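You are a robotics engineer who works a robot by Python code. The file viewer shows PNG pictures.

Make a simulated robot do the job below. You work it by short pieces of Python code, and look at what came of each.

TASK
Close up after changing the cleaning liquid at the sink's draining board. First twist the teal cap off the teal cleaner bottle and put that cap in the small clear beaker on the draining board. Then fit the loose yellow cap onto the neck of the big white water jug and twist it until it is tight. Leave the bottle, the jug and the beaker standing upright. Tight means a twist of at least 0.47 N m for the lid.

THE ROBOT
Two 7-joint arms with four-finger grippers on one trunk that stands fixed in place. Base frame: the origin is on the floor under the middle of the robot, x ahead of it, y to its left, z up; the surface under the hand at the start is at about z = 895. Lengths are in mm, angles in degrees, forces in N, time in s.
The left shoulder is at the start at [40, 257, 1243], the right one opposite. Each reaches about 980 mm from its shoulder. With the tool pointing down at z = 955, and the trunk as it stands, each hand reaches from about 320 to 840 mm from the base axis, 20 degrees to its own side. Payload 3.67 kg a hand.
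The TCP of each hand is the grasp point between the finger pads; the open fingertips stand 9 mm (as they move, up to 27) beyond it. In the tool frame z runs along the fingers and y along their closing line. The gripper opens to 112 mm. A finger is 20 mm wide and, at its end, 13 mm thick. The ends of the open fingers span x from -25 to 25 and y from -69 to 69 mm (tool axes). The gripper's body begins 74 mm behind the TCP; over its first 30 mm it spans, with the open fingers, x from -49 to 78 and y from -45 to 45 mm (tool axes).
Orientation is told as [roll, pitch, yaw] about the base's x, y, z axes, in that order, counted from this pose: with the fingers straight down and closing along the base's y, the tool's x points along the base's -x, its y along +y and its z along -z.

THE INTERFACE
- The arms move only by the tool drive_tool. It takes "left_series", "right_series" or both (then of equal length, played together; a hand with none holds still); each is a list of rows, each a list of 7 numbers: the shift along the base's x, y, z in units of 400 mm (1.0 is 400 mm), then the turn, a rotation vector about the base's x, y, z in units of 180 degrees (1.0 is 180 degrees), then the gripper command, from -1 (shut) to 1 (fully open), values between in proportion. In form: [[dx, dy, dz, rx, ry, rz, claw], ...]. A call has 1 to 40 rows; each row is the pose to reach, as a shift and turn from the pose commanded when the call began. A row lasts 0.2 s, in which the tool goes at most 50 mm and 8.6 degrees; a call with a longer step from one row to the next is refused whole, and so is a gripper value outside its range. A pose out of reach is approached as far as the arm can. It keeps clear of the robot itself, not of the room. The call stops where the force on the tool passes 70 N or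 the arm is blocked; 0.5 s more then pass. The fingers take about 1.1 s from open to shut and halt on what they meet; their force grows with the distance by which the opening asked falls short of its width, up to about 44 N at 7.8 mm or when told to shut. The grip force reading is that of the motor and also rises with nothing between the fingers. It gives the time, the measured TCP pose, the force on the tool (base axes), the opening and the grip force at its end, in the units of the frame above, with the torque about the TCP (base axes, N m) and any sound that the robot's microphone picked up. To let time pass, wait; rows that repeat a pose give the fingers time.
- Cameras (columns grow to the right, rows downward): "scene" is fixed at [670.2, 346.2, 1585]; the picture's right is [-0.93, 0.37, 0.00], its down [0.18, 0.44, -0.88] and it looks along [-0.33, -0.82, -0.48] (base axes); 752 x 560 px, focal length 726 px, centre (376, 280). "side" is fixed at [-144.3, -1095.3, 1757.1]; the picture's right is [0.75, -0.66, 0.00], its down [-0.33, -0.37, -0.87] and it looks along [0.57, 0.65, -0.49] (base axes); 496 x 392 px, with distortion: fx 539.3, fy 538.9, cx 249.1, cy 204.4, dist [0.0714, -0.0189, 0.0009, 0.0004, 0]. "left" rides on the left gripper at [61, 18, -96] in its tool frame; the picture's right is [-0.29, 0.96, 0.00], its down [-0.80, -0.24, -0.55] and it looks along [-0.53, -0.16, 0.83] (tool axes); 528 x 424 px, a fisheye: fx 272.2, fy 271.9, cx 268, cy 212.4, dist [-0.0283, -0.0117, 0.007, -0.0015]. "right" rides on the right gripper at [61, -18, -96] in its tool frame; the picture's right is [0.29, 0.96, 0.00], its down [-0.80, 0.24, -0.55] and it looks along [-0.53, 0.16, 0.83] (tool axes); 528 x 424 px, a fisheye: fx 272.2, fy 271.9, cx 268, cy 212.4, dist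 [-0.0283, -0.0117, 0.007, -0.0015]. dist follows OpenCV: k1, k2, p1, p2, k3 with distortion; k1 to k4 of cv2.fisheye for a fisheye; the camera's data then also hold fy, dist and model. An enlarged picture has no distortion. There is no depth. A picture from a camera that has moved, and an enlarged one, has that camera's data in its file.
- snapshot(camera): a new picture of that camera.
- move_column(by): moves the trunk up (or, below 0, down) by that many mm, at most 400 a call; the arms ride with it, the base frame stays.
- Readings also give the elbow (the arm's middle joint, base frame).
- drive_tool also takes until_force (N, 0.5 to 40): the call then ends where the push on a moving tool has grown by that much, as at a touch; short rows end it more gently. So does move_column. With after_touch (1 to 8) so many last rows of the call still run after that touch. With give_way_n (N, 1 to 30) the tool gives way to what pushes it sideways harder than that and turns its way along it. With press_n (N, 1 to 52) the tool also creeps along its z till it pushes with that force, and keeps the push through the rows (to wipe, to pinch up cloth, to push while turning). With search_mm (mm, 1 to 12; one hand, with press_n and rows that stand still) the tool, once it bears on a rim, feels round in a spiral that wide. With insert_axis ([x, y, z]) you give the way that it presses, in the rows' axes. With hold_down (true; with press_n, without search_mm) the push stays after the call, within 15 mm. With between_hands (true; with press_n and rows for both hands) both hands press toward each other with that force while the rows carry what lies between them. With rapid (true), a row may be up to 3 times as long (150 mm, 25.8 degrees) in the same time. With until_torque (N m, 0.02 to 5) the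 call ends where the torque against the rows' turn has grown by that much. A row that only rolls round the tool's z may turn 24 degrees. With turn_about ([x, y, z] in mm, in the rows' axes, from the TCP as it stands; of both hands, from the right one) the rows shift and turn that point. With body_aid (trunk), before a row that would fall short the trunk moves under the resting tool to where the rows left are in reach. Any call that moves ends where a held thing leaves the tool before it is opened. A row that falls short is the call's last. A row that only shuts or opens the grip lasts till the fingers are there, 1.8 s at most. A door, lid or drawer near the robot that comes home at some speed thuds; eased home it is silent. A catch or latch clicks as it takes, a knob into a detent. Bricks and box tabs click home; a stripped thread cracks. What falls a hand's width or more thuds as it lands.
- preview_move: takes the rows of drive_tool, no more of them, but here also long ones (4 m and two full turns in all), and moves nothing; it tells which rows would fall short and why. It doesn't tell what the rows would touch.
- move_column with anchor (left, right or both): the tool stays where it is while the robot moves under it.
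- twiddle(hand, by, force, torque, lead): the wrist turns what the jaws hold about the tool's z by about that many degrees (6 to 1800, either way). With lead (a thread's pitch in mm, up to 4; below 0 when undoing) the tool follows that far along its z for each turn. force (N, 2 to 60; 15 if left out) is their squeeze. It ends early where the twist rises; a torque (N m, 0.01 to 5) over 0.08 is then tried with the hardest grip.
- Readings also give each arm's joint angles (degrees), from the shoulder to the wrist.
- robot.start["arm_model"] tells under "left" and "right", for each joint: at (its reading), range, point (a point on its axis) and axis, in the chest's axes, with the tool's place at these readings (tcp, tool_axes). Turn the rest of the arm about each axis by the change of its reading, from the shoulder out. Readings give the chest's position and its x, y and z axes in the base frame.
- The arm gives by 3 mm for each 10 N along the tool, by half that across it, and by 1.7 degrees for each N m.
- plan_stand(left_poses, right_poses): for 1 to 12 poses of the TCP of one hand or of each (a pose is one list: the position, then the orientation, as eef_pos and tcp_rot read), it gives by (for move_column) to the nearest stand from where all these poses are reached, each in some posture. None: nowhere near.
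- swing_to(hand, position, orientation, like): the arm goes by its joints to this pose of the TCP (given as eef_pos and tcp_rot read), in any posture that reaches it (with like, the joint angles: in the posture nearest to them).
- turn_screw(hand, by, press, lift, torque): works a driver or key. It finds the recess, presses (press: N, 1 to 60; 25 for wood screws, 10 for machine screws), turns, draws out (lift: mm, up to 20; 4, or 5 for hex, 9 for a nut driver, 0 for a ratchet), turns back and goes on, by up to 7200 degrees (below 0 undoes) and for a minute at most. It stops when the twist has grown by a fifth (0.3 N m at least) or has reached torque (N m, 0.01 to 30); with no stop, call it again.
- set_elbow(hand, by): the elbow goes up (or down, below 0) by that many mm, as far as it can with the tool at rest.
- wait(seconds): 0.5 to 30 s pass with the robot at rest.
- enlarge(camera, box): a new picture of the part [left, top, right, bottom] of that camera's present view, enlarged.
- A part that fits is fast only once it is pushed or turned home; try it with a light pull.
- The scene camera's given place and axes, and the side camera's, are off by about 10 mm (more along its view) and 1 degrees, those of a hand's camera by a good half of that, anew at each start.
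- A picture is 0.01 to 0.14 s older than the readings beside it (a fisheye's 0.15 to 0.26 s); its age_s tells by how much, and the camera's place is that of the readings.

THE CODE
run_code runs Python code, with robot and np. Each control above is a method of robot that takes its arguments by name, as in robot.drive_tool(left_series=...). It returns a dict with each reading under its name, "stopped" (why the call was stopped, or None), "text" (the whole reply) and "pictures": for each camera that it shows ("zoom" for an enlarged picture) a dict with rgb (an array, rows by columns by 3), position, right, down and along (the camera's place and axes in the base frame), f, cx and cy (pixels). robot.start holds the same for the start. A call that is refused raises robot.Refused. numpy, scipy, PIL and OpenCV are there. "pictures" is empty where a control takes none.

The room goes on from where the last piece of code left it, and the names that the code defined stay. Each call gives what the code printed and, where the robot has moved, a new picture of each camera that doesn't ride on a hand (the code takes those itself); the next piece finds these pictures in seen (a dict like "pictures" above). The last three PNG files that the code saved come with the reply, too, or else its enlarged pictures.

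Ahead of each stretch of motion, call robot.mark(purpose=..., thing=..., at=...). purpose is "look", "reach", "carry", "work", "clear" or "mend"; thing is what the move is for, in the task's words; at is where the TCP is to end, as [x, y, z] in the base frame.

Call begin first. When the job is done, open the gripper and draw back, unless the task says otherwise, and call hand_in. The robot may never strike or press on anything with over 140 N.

Request:
begin()

```text
The code runs in /workdir/runs/start0.
time_s: 0.0
left_eef_pos: [428.6, -38.1, 1346.0]
left_tcp_rot: [0.0, 0.1, 0.0]
left_wrist_force: [-0.2, 0.4, 0.2]
left_torque: [-0.04, 0.04, -0.02]
left_width: 111.8
left_gripper_force: 0.0
left_joint angles: [112.7, 14.6, -69.1, 89.1, -66.3, 115.2, -96.0]
left_elbow: [357.5, 316.4, 1389.0]
right_eef_pos: [433.5, -537.3, 1365.8]
right_tcp_rot: [0.0, 0.1, -0.1]
right_wrist_force: [-0.3, 0.6, -0.1]
right_torque: [-0.04, 0.04, 0.0]
right_width: 111.8
right_gripper_force: 0.1
right_joint angles: [3.9, 121.9, 17.1, 87.0, 122.8, -109.8, 6.8]
right_elbow: [56.8, -549.7, 1437.7]
trunk travel left (down, up): [-364.0, 150.0]
chest position: [4.8, -2.5, 1242.1]
chest axes: [[1.0, -0.0002, -0.0038], [0.0002, 1.0, 0.0021], [0.0038, -0.0021, 1.0]]
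at 0 s; pictures: scene, side
```

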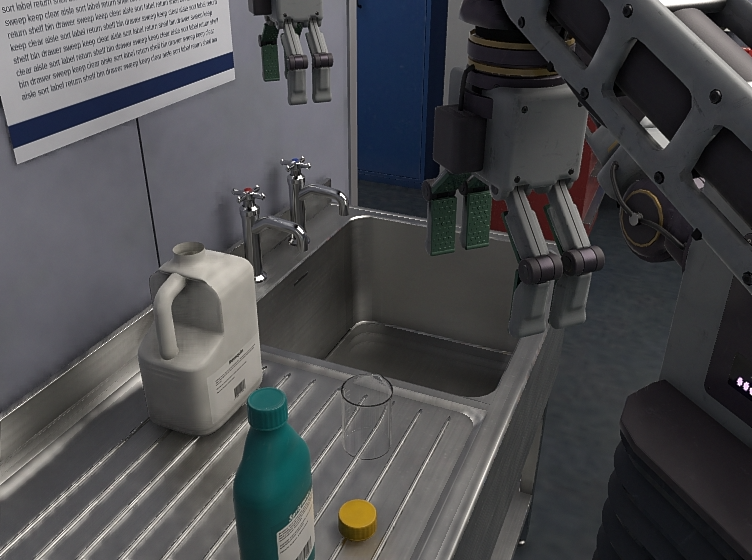

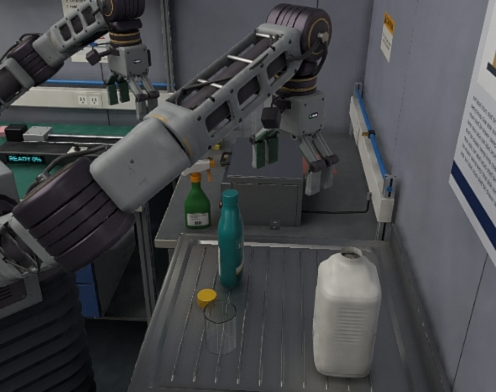

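```python
from PIL import Image
import cv2, json
S=robot.start
print(S.keys())
for k,p in S['pictures'].items():
    print(k,{a:(b if a!='rgb' else b.shape) for a,b in p.items()})
print(S['arm_model'])
L0=robot.snapshot(camera='left')['pictures']['left']; R0=robot.snapshot(camera='right')['pictures']['right']
for p in (L0,R0): print({a:(b if a!='rgb' else b.shape) for a,b in p.items()})
def save(p,name,s=1):
    im=Image.fromarray(p['rgb'] if isinstance(p,dict) else p)
    if s!=1: im=im.resize((int(im.width*s),int(im.height*s)),Image.LANCZOS)
    im.save(name+'.png')
save(L0,'L0',2);save(R0,'R0',2)
```

```text
dict_keys(['stopped', 'text', 'time_s', 'left_eef_pos', 'left_tcp_rot', 'left_wrist_force', 'left_torque', 'left_width', 'left_gripper_force', 'left_joint angles', 'left_elbow', 'right_eef_pos', 'right_tcp_rot', 'right_wrist_force', 'right_torque', 'right_width', 'right_gripper_force', 'right_joint angles', 'right_elbow', 'trunk travel left (down, up)', 'chest position', 'chest axes', 'pictures', 'arm_model'])
scene {'position': array([ 670.2,  346.2, 1585. ]), 'right': array([-0.9276,  0.3736,  0.    ]), 'down': array([ 0.178 ,  0.442 , -0.8792]), 'along': array([-0.3285, -0.8155, -0.4765]), 'f': 726.3, 'cx': 376.0, 'cy': 280.0, 'age_s': 0.087, 'rgb': (560, 752, 3)}
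right {'position': array([ 373.1, -553.5, 1462.3]), 'right': array([-0.2879,  0.9577,  0.0014]), 'down': array([0.7985, 0.2392, 0.5524]), 'along': array([ 0.5286,  0.1601, -0.8336]), 'f': 272.2, 'cx': 268.0, 'cy': 212.4, 'fy': 271.9, 'dist': array([-0.0283, -0.0117,  0.007 , -0.0015]), 'model': 'fisheye', 'age_s': 0.227, 'rgb': (424, 528, 3)}
left {'position': array([ 367.4,  -19.3, 1442.4]), 'right': array([ 2.888e-01,  9.574e-01, -5.000e-04]), 'down': array([ 0.7983, -0.2405,  0.552 ]), 'along': array([ 0.5284, -0.1599, -0.8339]), 'f': 272.2, 'cx': 268.0, 'cy': 212.4, 'fy': 271.9, 'dist': array([-0.0283, -0.0117,  0.007 , -0.0015]), 'model': 'fisheye', 'age_s': 0.22, 'rgb': (424, 528, 3)}
side {'position': array([ -144.3, -1095.3,  1757.1]), 'right': array([ 0.7521, -0.659 ,  0.    ]), 'down': array([-0.3257, -0.3718, -0.8693]), 'along': array([ 0.5729,  0.6538, -0.4943]), 'f': 539.3, 'cx': 249.1, 'cy': 204.4, 'fy': 538.9, 'dist': array([ 0.0714, -0.0189,  0.0009,  0.0004,  0.    ]), 'model': 'radial', 'age_s': 0.04, 'rgb': (392, 496, 3)}
{'left': {'at': [112.66, 14.58, -69.06, 89.07, -66.31, 115.16, -96.03], 'range': [[-66.0, 170.0], [-23.0, 147.0], [-147.0, 147.0], [2.0, 144.0], [-164.0, 164.0], [-115.0, 115.0], [-172.0, 172.0]], 'point': [[35.3, 183.7, 0.7], [35.3, 259.2, 0.5], [129.3, 285.8, 40.1], [351.2, 318.7, 146.2], [391.8, 212.4, 212.9], [416.8, -31.8, 329.4], [417.2, -31.9, 274.4]], 'axis': [[0.0, -1.0, 0.0021], [-0.3887, 0.002, 0.9213], [-0.8917, -0.2525, -0.3757], [0.4459, -0.3476, -0.8248], [-0.0921, 0.8988, -0.4286], [0.9945, 0.1049, 0.0063], [-0.0066, 0.0031, 1.0]], 'slides': [False, False, False, False, False, False, False], 'tcp': [418.3, -32.5, 107.9], 'tool_axes': [[-1.0, 0.0001, -0.0066], [0.0001, 1.0, -0.0031], [0.0066, -0.0031, -1.0]]}, 'right':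 {'at': [3.93, 121.94, 17.09, 87.01, 122.82, -109.81, 6.76], 'range': [[-66.0, 170.0], [-23.0, 147.0], [-147.0, 147.0], [2.0, 144.0], [-164.0, 164.0], [-115.0, 115.0], [-172.0, 172.0]], 'point': [[35.3, -178.4, 1.4], [35.3, -253.9, 1.6], [31.3, -343.3, 57.4], [52.1, -546.7, 198.0], [168.4, -560.1, 258.6], [421.7, -529.7, 352.3], [422.0, -529.9, 297.3]], 'axis': [[0.0, -1.0, 0.0021], [-0.9974, -0.0001, -0.0724], [-0.0383, -0.8474, 0.5295], [-0.3518, 0.5074, 0.7866], [0.932, 0.1117, 0.3448], [0.1175, -0.9931, 0.0041], [0.0066, -0.0034, -1.0]], 'slides': [False, False, False, False, False, False, False], 'tcp': [423.1, -530.5, 130.8], 'tool_axes': [[-1.0, 0.0002, -0.0066], [0.0002, 1.0, -0.0034], [0.0066, -0.0034, -1.0]]}}
{'position': array([ 367.4,  -19.3, 1442.4]), 'right': array([ 2.888e-01,  9.574e-01, -5.000e-04]), 'down': array([ 0.7983, -0.2405,  0.552 ]), 'along': array([ 0.5284, -0.1599, -0.8339]), 'f': 272.2, 'cx': 268.0, 'cy': 212.4, 'fy': 271.9, 'dist': array([-0.0283, -0.0117,  0.007 , -0.0015]), 'model': 'fisheye', 'age_s': 0.22, 'rgb': (424, 528, 3)}
{'position': array([ 373.1, -553.5, 1462.3]), 'right': array([-0.2879,  0.9577,  0.0014]), 'down': array([0.7985, 0.2392, 0.5524]), 'along': array([ 0.5286,  0.1601, -0.8336]), 'f': 272.2, 'cx': 268.0, 'cy': 212.4, 'fy': 271.9, 'dist': array([-0.0283, -0.0117,  0.007 , -0.0015]), 'model': 'fisheye', 'age_s': 0.227, 'rgb': (424, 528, 3)}
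at 0 s; pictures: L0.png, R0.png
```

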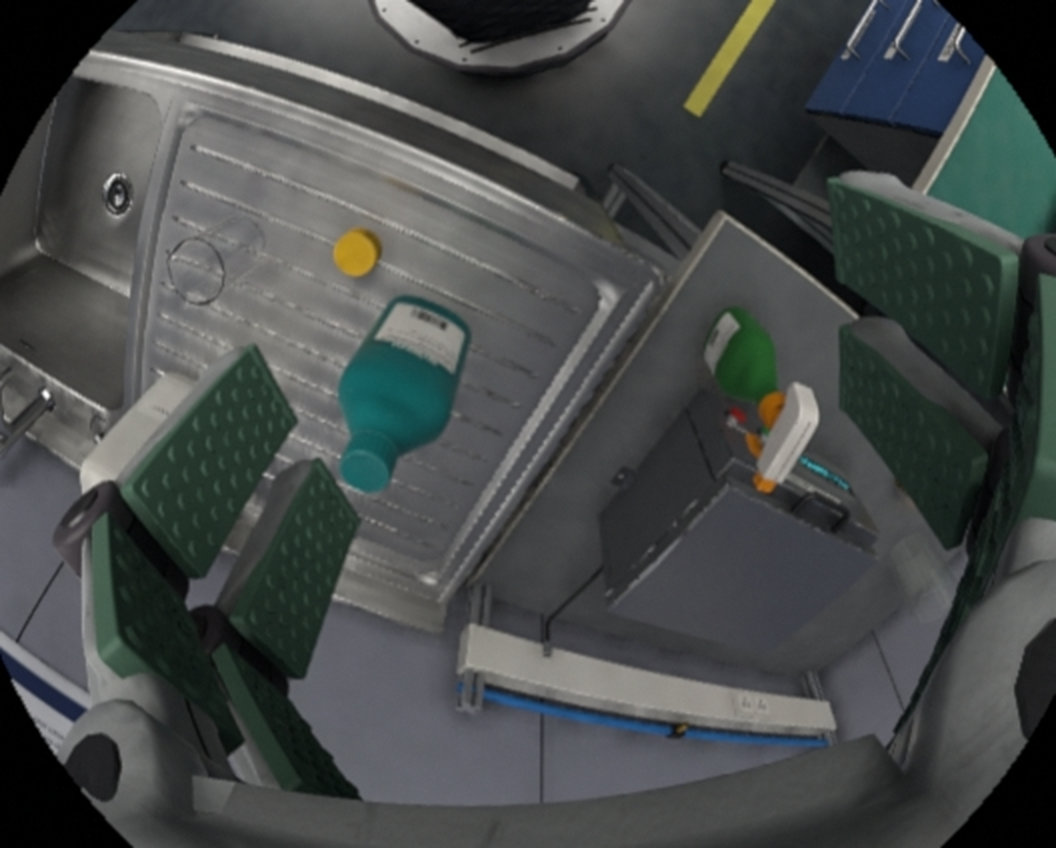

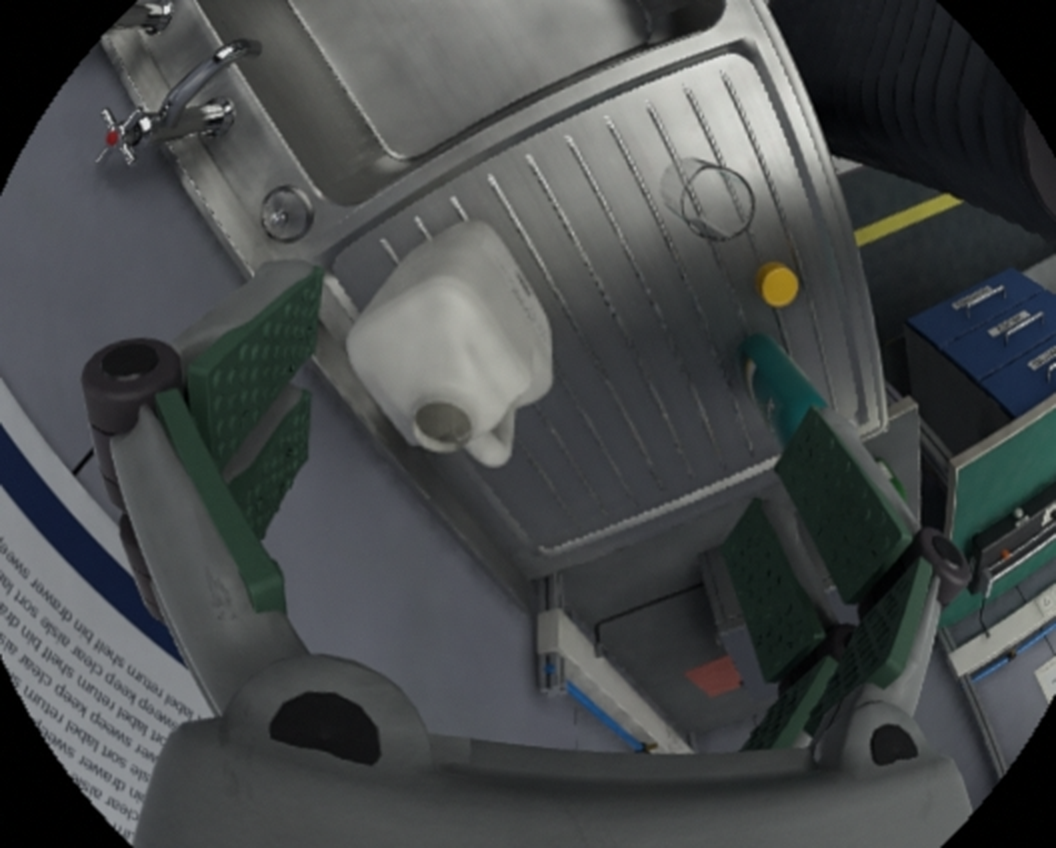

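```python
from scipy.spatial.transform import Rotation as Rot
from scipy.optimize import least_squares
def ray(p,u,v):
    fx=p['f']; fy=p.get('fy',fx)
    K=np.array([[fx,0,p['cx']],[0,fy,p['cy']],[0,0,1.]])
    pt=np.array([[[u,v]]],float)
    m=p.get('model')
    if m=='fisheye': x,y=cv2.fisheye.undistortPoints(pt,K,np.array(p['dist']))[0,0]
    elif m: x,y=cv2.undistortPoints(pt,K,np.array(p['dist']))[0,0]
    else: x,y=(u-p['cx'])/fx,(v-p['cy'])/fy
    d=x*np.array(p['right'])+y*np.array(p['down'])+np.array(p['along'])
    return np.array(p['position'],float),d/np.linalg.norm(d)
def proj(p,X):
    X=np.atleast_2d(np.array(X,float))-p['position']
    c=np.stack([X@p['right'],X@p['down'],X@p['along']],1)
    fx=p['f']; fy=p.get('fy',fx); m=p.get('model')
    if m=='fisheye':
        r=np.hypot(c[:,0],c[:,1]); th=np.arctan2(r,c[:,2]); k=p['dist']
        td=th*(1+k[0]*th**2+k[1]*th**4+k[2]*th**6+k[3]*th**8)
        x=c[:,0]/r*td;y=c[:,1]/r*td
    else:
        x=c[:,0]/c[:,2];y=c[:,1]/c[:,2]
        if m:
            k=p['dist'];r2=x*x+y*y;s=1+k[0]*r2+k[1]*r2**2+k[4]*r2**3
            x,y=x*s+2*k[2]*x*y+k[3]*(r2+2*x*x),y*s+k[2]*(r2+2*y*y)+2*k[3]*x*y
    return np.stack([x*fx+p['cx'],y*fy+p['cy']],1)
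def tri(obs):
    A=np.zeros((3,3));b=np.zeros(3);rs=[ray(*o) for o in obs]
    for o,d in rs:
        M=np.eye(3)-np.outer(d,d);A+=M;b+=M@o
    X=np.linalg.solve(A,b)
    return X.round(1),[round(float(np.linalg.norm(np.cross(X-o,d))),1) for o,d in rs]
def onz(p,u,v,z):
    o,d=ray(p,u,v);return o+d*(z-o[2])/d[2]
SC=S['pictures']['scene'];SD=S['pictures']['side']
def zoom(cam,box,name):
    p=robot.enlarge(camera=cam,box=list(box))['pictures']['zoom'];save(p,name);print(name,p['rgb'].shape,p['f'],p['cx'],p['cy']);return p
Z1=zoom('scene',(200,360,420,560),'Z1')
Z2=zoom('scene',(100,225,320,445),'Z2')
Z3=zoom('side',(170,170,400,392),'Z3')
print('teal cap top',tri([(SC,267,399),(SD,231,192),(L0,183,235)]))
print('yellow top',tri([(SC,357,513),(SD,206,295),(L0,177.5,126.5),(R0,389,143)]))
print('jug neck',tri([(SC,188,248),(SD,351,254),(R0,221,212)]))
print('beaker rim',tri([(SC,367,389),(SD,220,312),(L0,98,135),(R0,359,101.5)]))
```

```text
Z1 (560, 752, 3) 2033.6 560.8 -224.0
Z2 (560, 752, 3) 1848.7 798.5 140.0
Z3 (388, 496, 3) 949.2 185.4 60.4
teal cap top (array([ 562.1, -212.8, 1146.6]), [5.4, 7.6, 7.6])
yellow top (array([ 454.7, -245.4,  918.3]), [6.8, 5.3, 12.9, 6.9])
jug neck (array([ 580.4, -563.7, 1154.4]), [5.1, 8.5, 8.8])
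beaker rim (array([ 390.6, -381.1,  991.3]), [5.4, 7.2, 11.0, 8.8])
at 0 s; pictures: Z1.png, Z2.png, Z3.png
```

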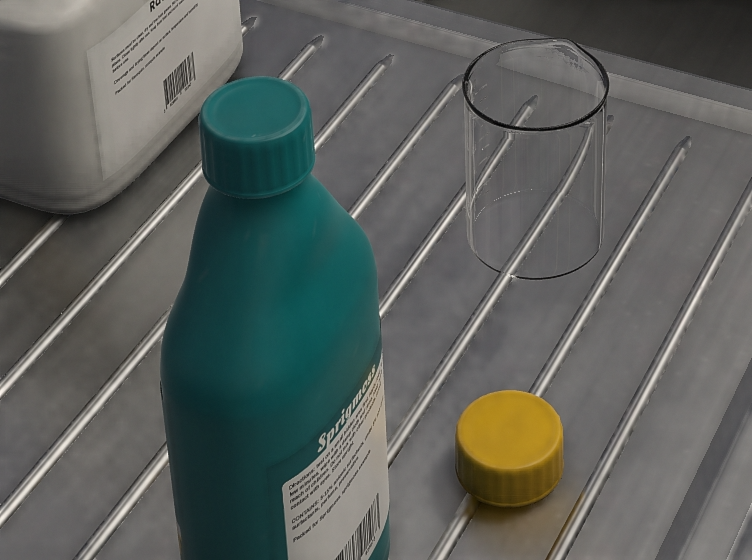

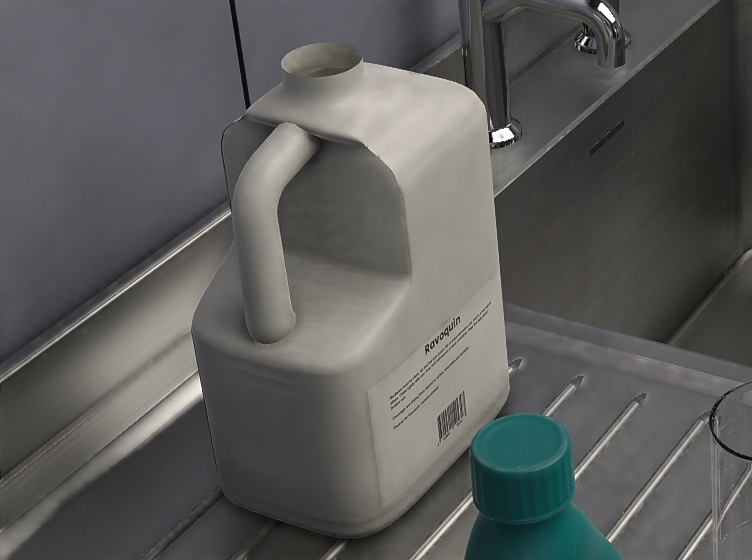

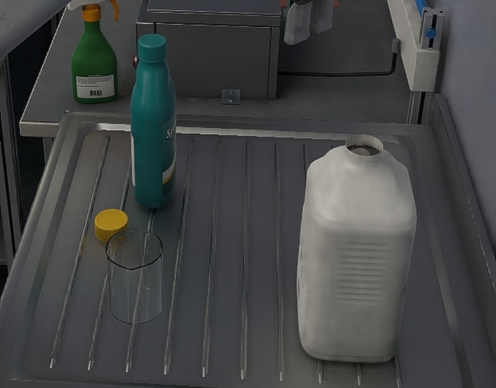

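```python
ZL1=zoom('left',(150,100,260,260),'ZL1')
ZR1=zoom('right',(165,100,290,245),'ZR1')
ZS1=zoom('side',(185,180,275,300),'ZS1')
```

```text
ZL1 (528, 528, 3) 789.6 473.5 377.3
ZR1 (528, 528, 3) 886.4 415.6 415.2
ZS1 (388, 496, 3) 1746.1 309.7 79.0
at 0 s; pictures: ZL1.png, ZR1.png, ZS1.png
```

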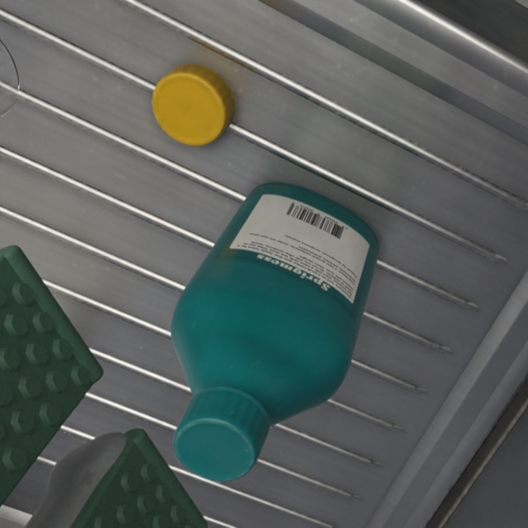

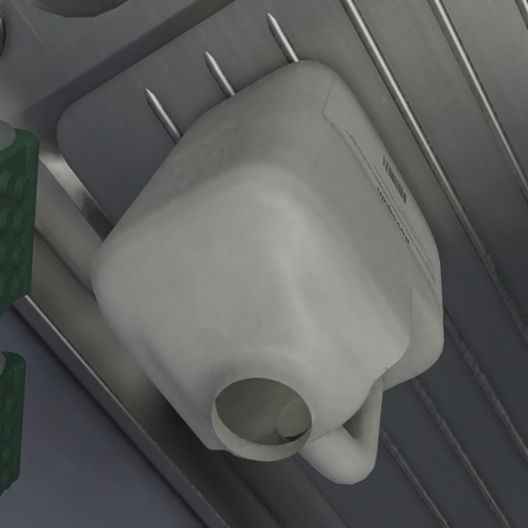

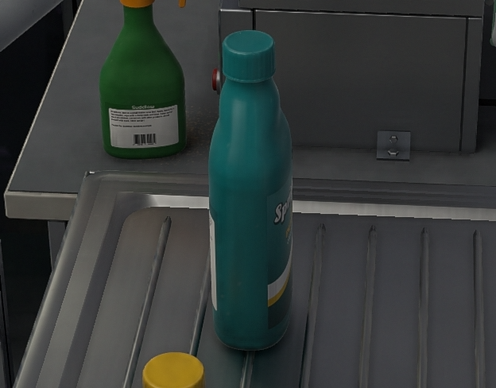

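```python
ZL2=zoom('left',(60,50,200,190),'ZL2')
ZR2=zoom('right',(270,20,420,170),'ZR2')
ZC2=zoom('scene',(260,340,480,505),'ZC2')
for n in ('ZL2','ZR2','ZC2'): save(globals()[n],n,2)
```

```text
ZL2 (528, 528, 3) 536.6 665.2 546.6
ZR2 (528, 528, 3) 591.9 16.4 620.9
ZC2 (560, 752, 3) 2465.0 396.4 -203.6
at 0 s; pictures: ZL2.png, ZR2.png, ZC2.png
```

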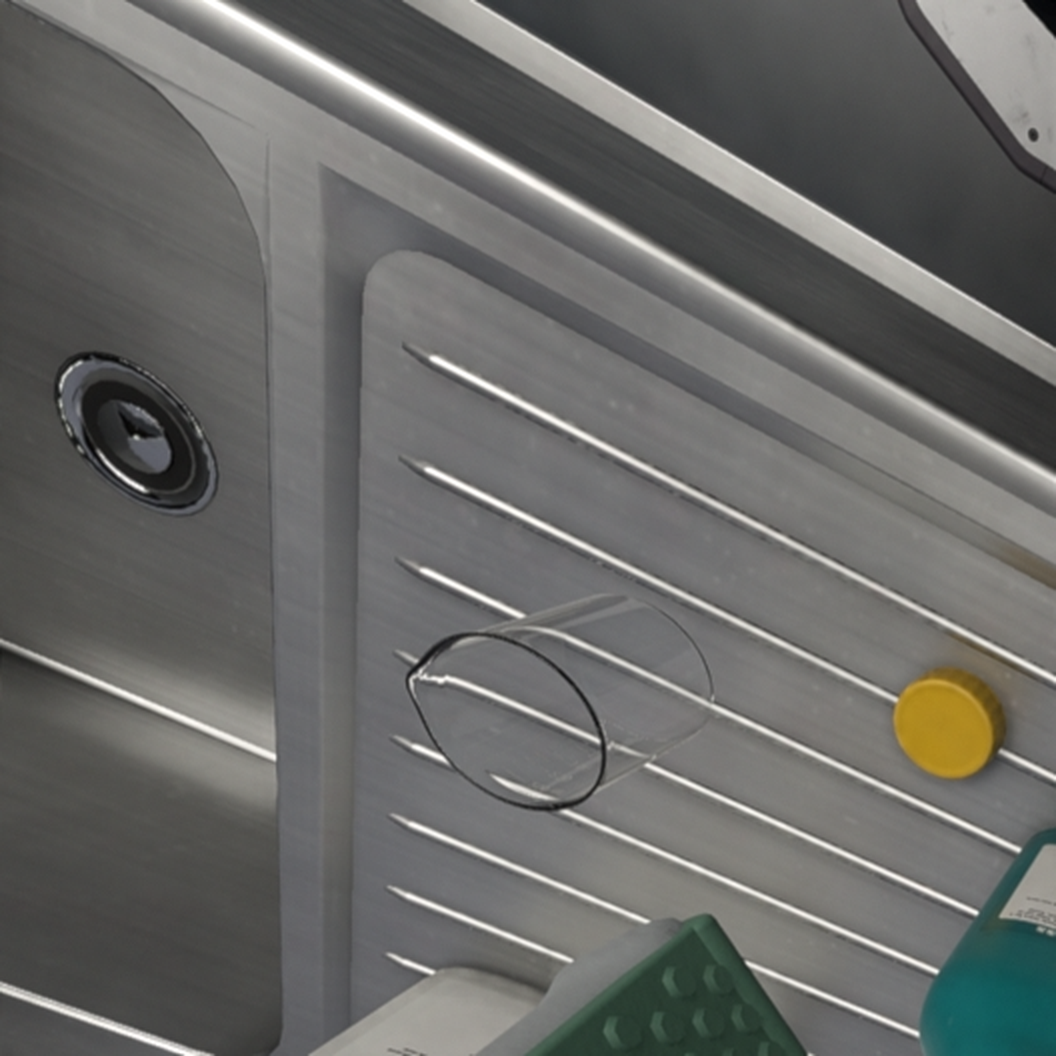

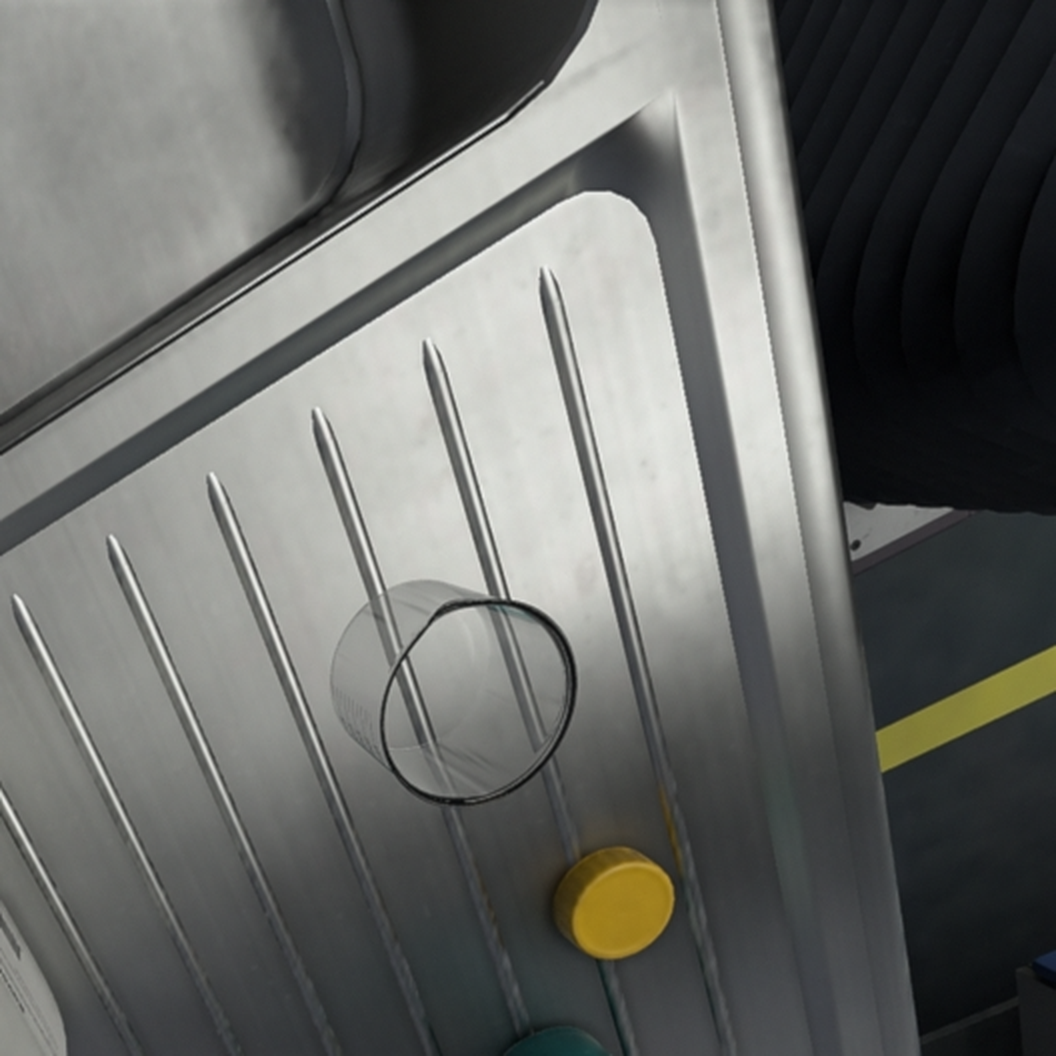

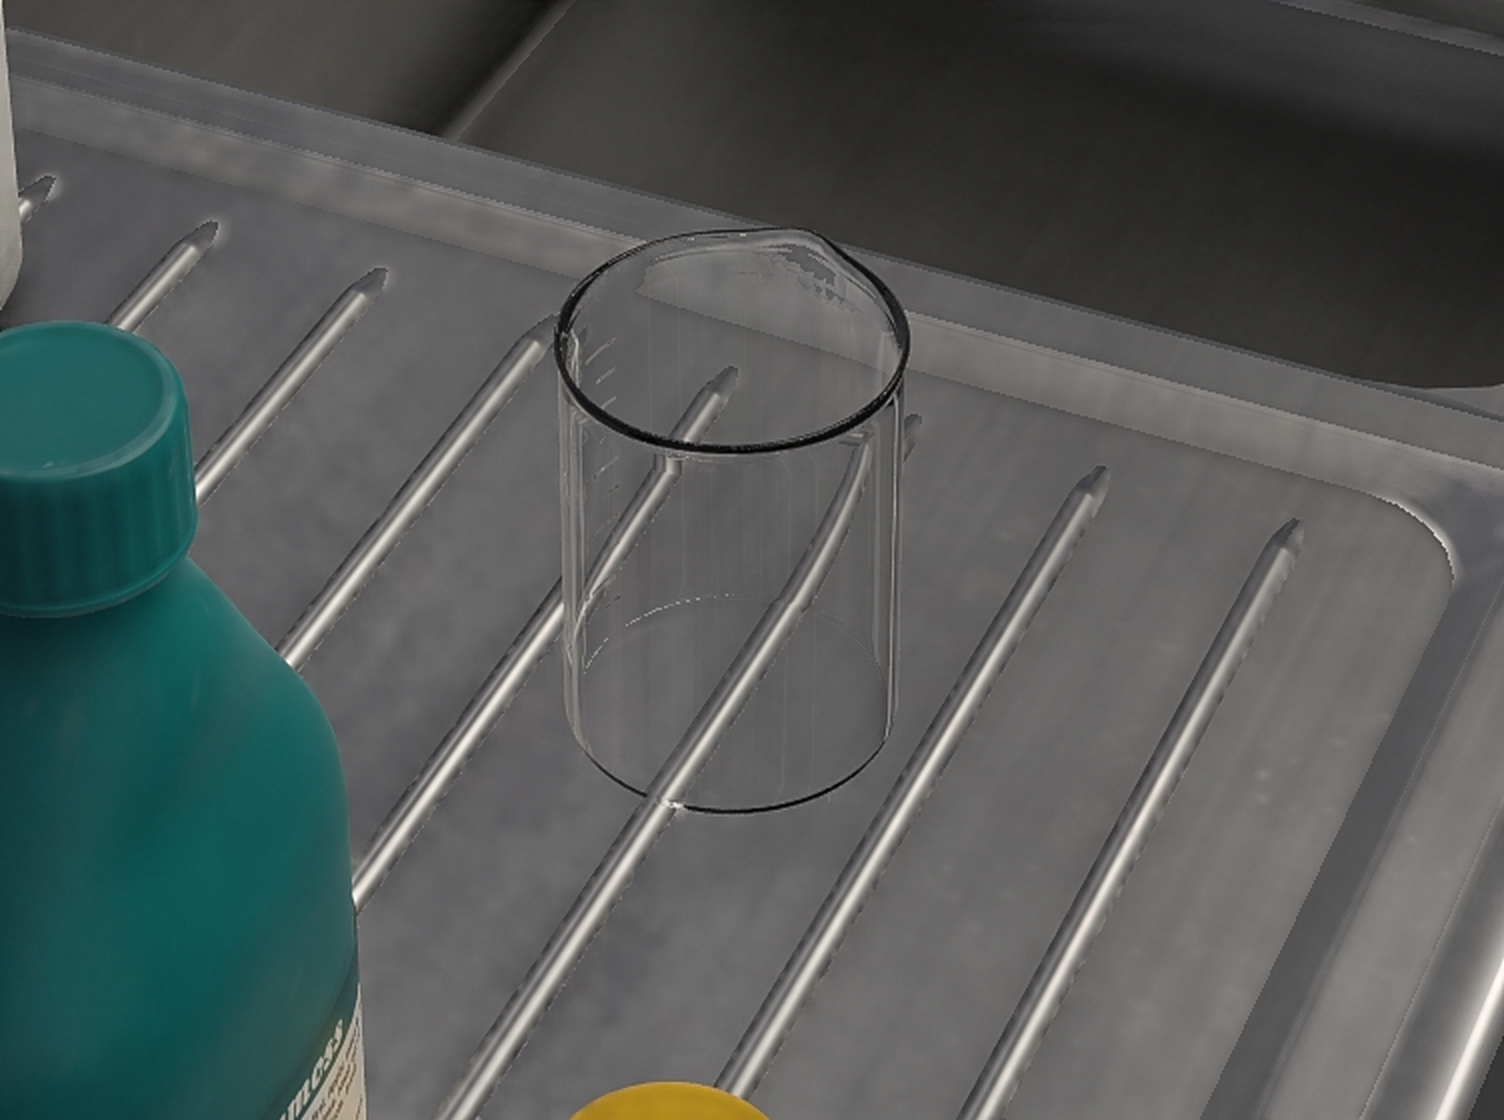

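```python
ZS2=zoom('side',(165,290,385,392),'ZS2')
ZS3=zoom('side',(180,220,390,320),'ZS3')
ZL3=zoom('left',(200,120,330,290),'ZL3')
for n in ('ZS2','ZS3'): save(globals()[n],n,3)
save(ZL3,'ZL3',2)
```

```text
ZS2 (388, 496, 3) 1222.7 190.0 -75.0
ZS3 (388, 496, 3) 1278.9 163.6 38.9
ZL3 (528, 528, 3) 793.8 273.6 288.6
at 0 s; pictures: ZS2.png, ZS3.png, ZL3.png
```

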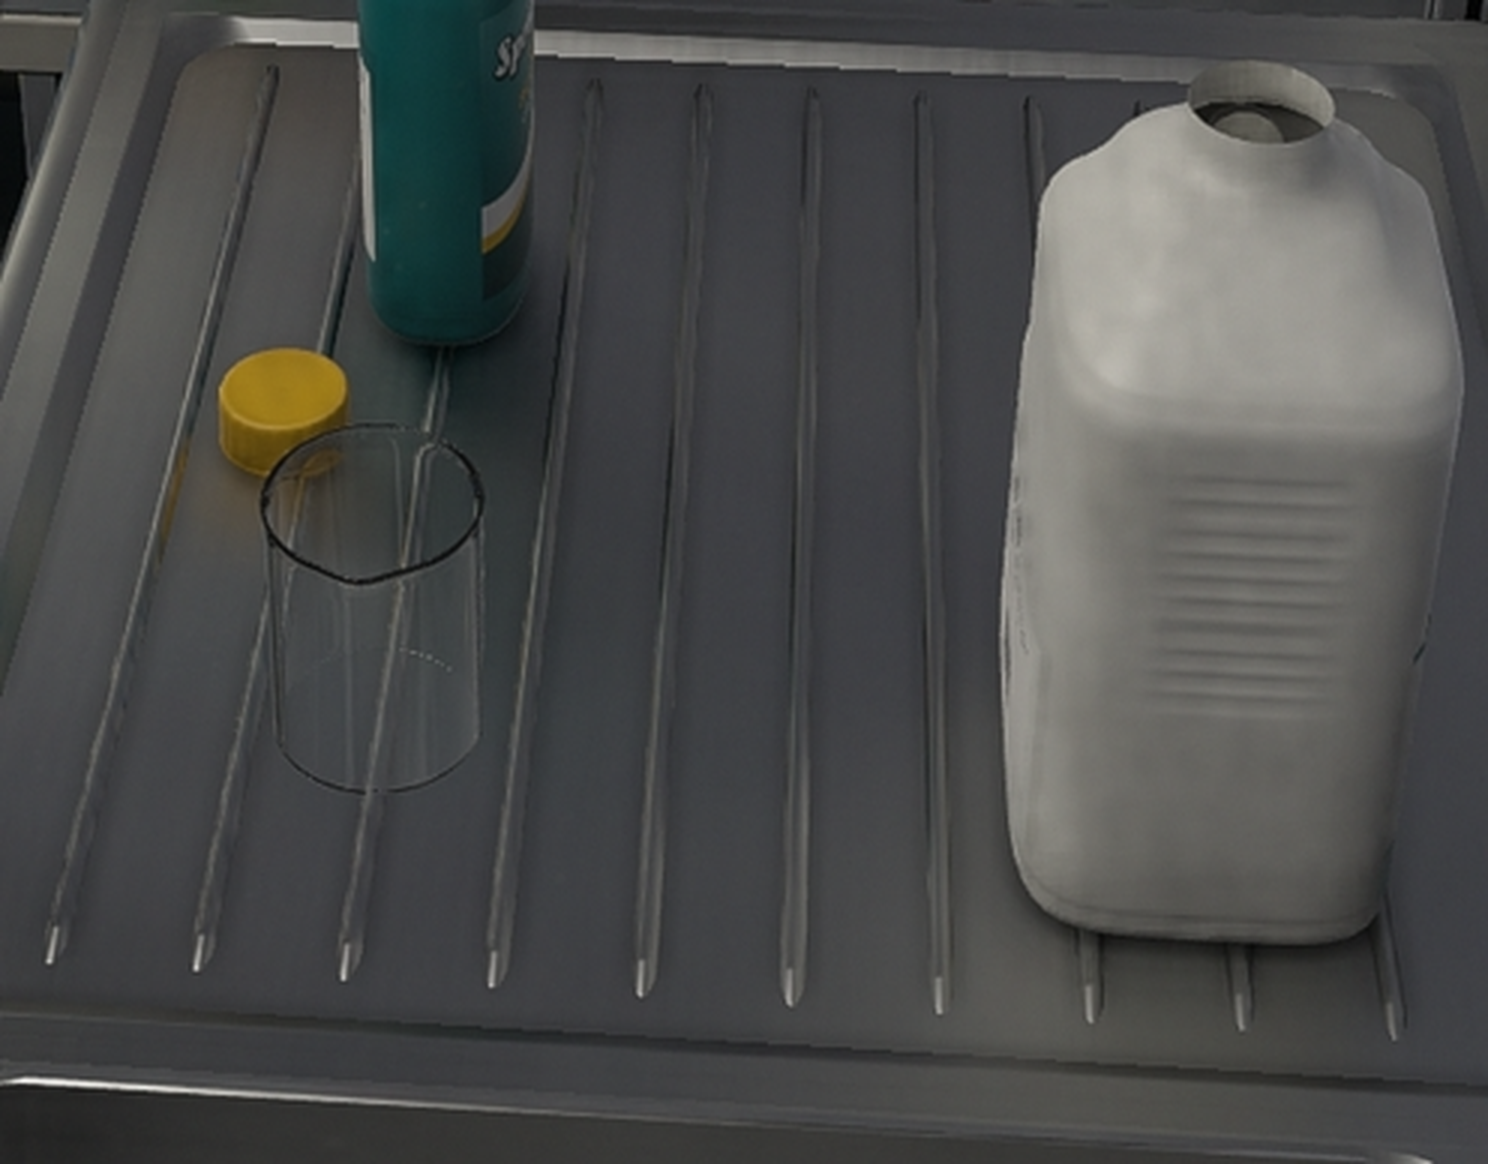

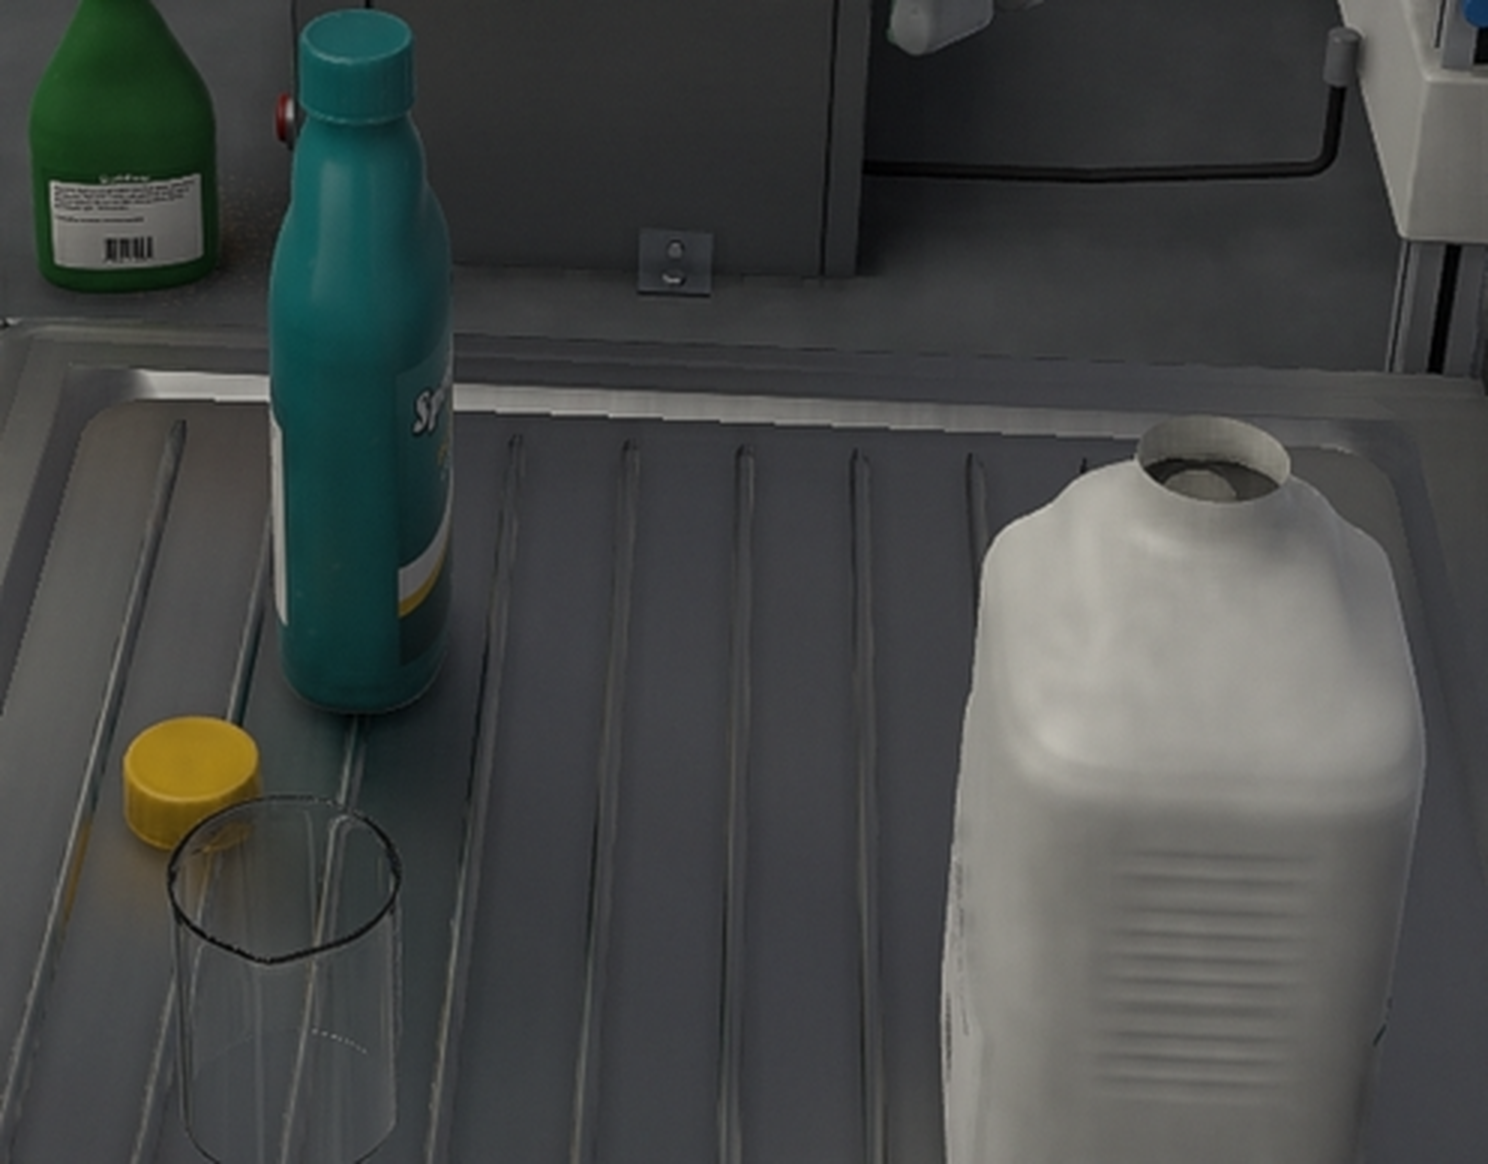

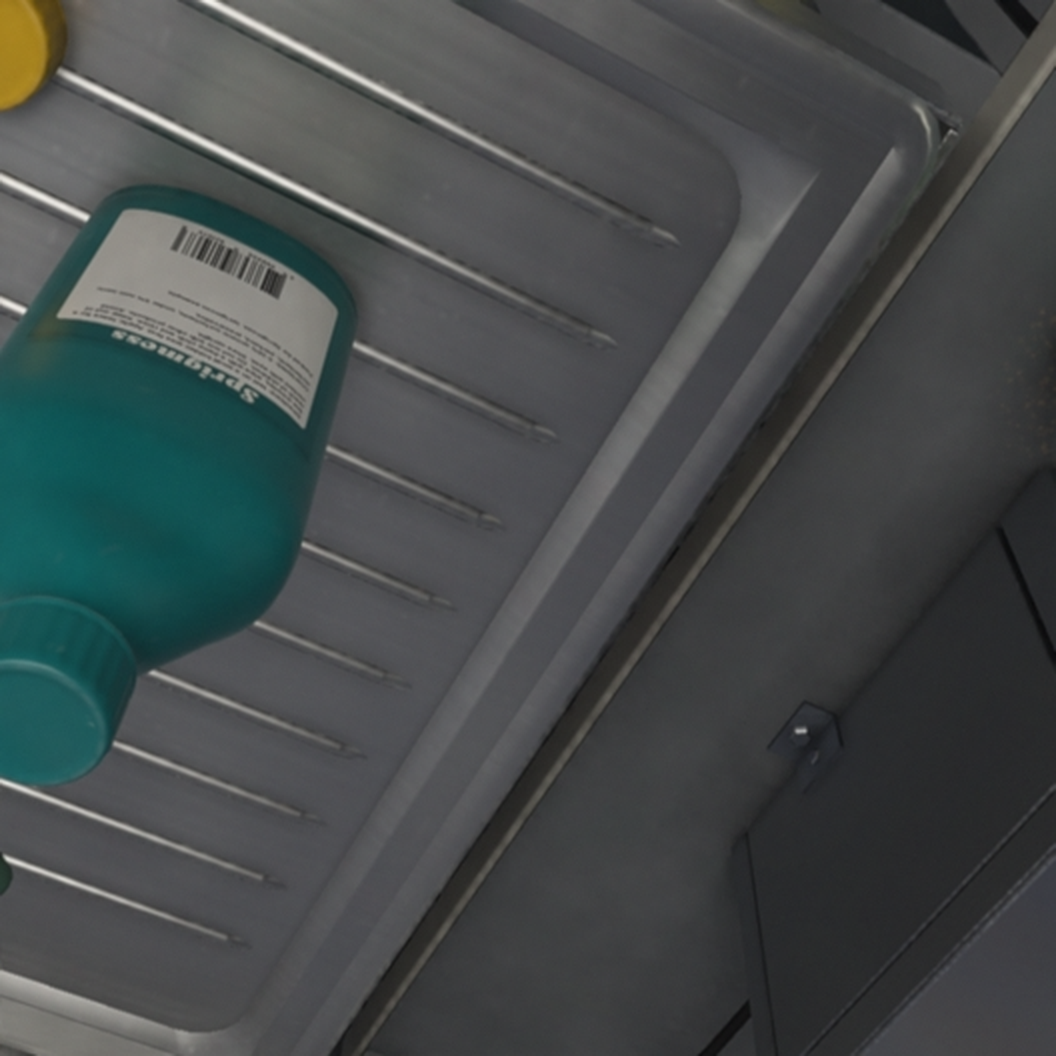

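```python
ZC4=zoom('scene',(400,160,630,345),'ZC4')
ZC5=zoom('scene',(235,0,375,110),'ZC5')
ZS4=zoom('side',(235,100,365,205),'ZS4')
for n in ('ZC4','ZC5'): save(globals()[n],n,1.5)
save(ZS4,'ZS4',2)
```

```text
ZC4 (560, 752, 3) 2198.5 -44.8 363.2
ZC5 (560, 752, 3) 3697.5 737.5 1425.5
ZS4 (388, 496, 3) 1995.5 60.5 385.6
at 0 s; pictures: ZC4.png, ZC5.png, ZS4.png
```

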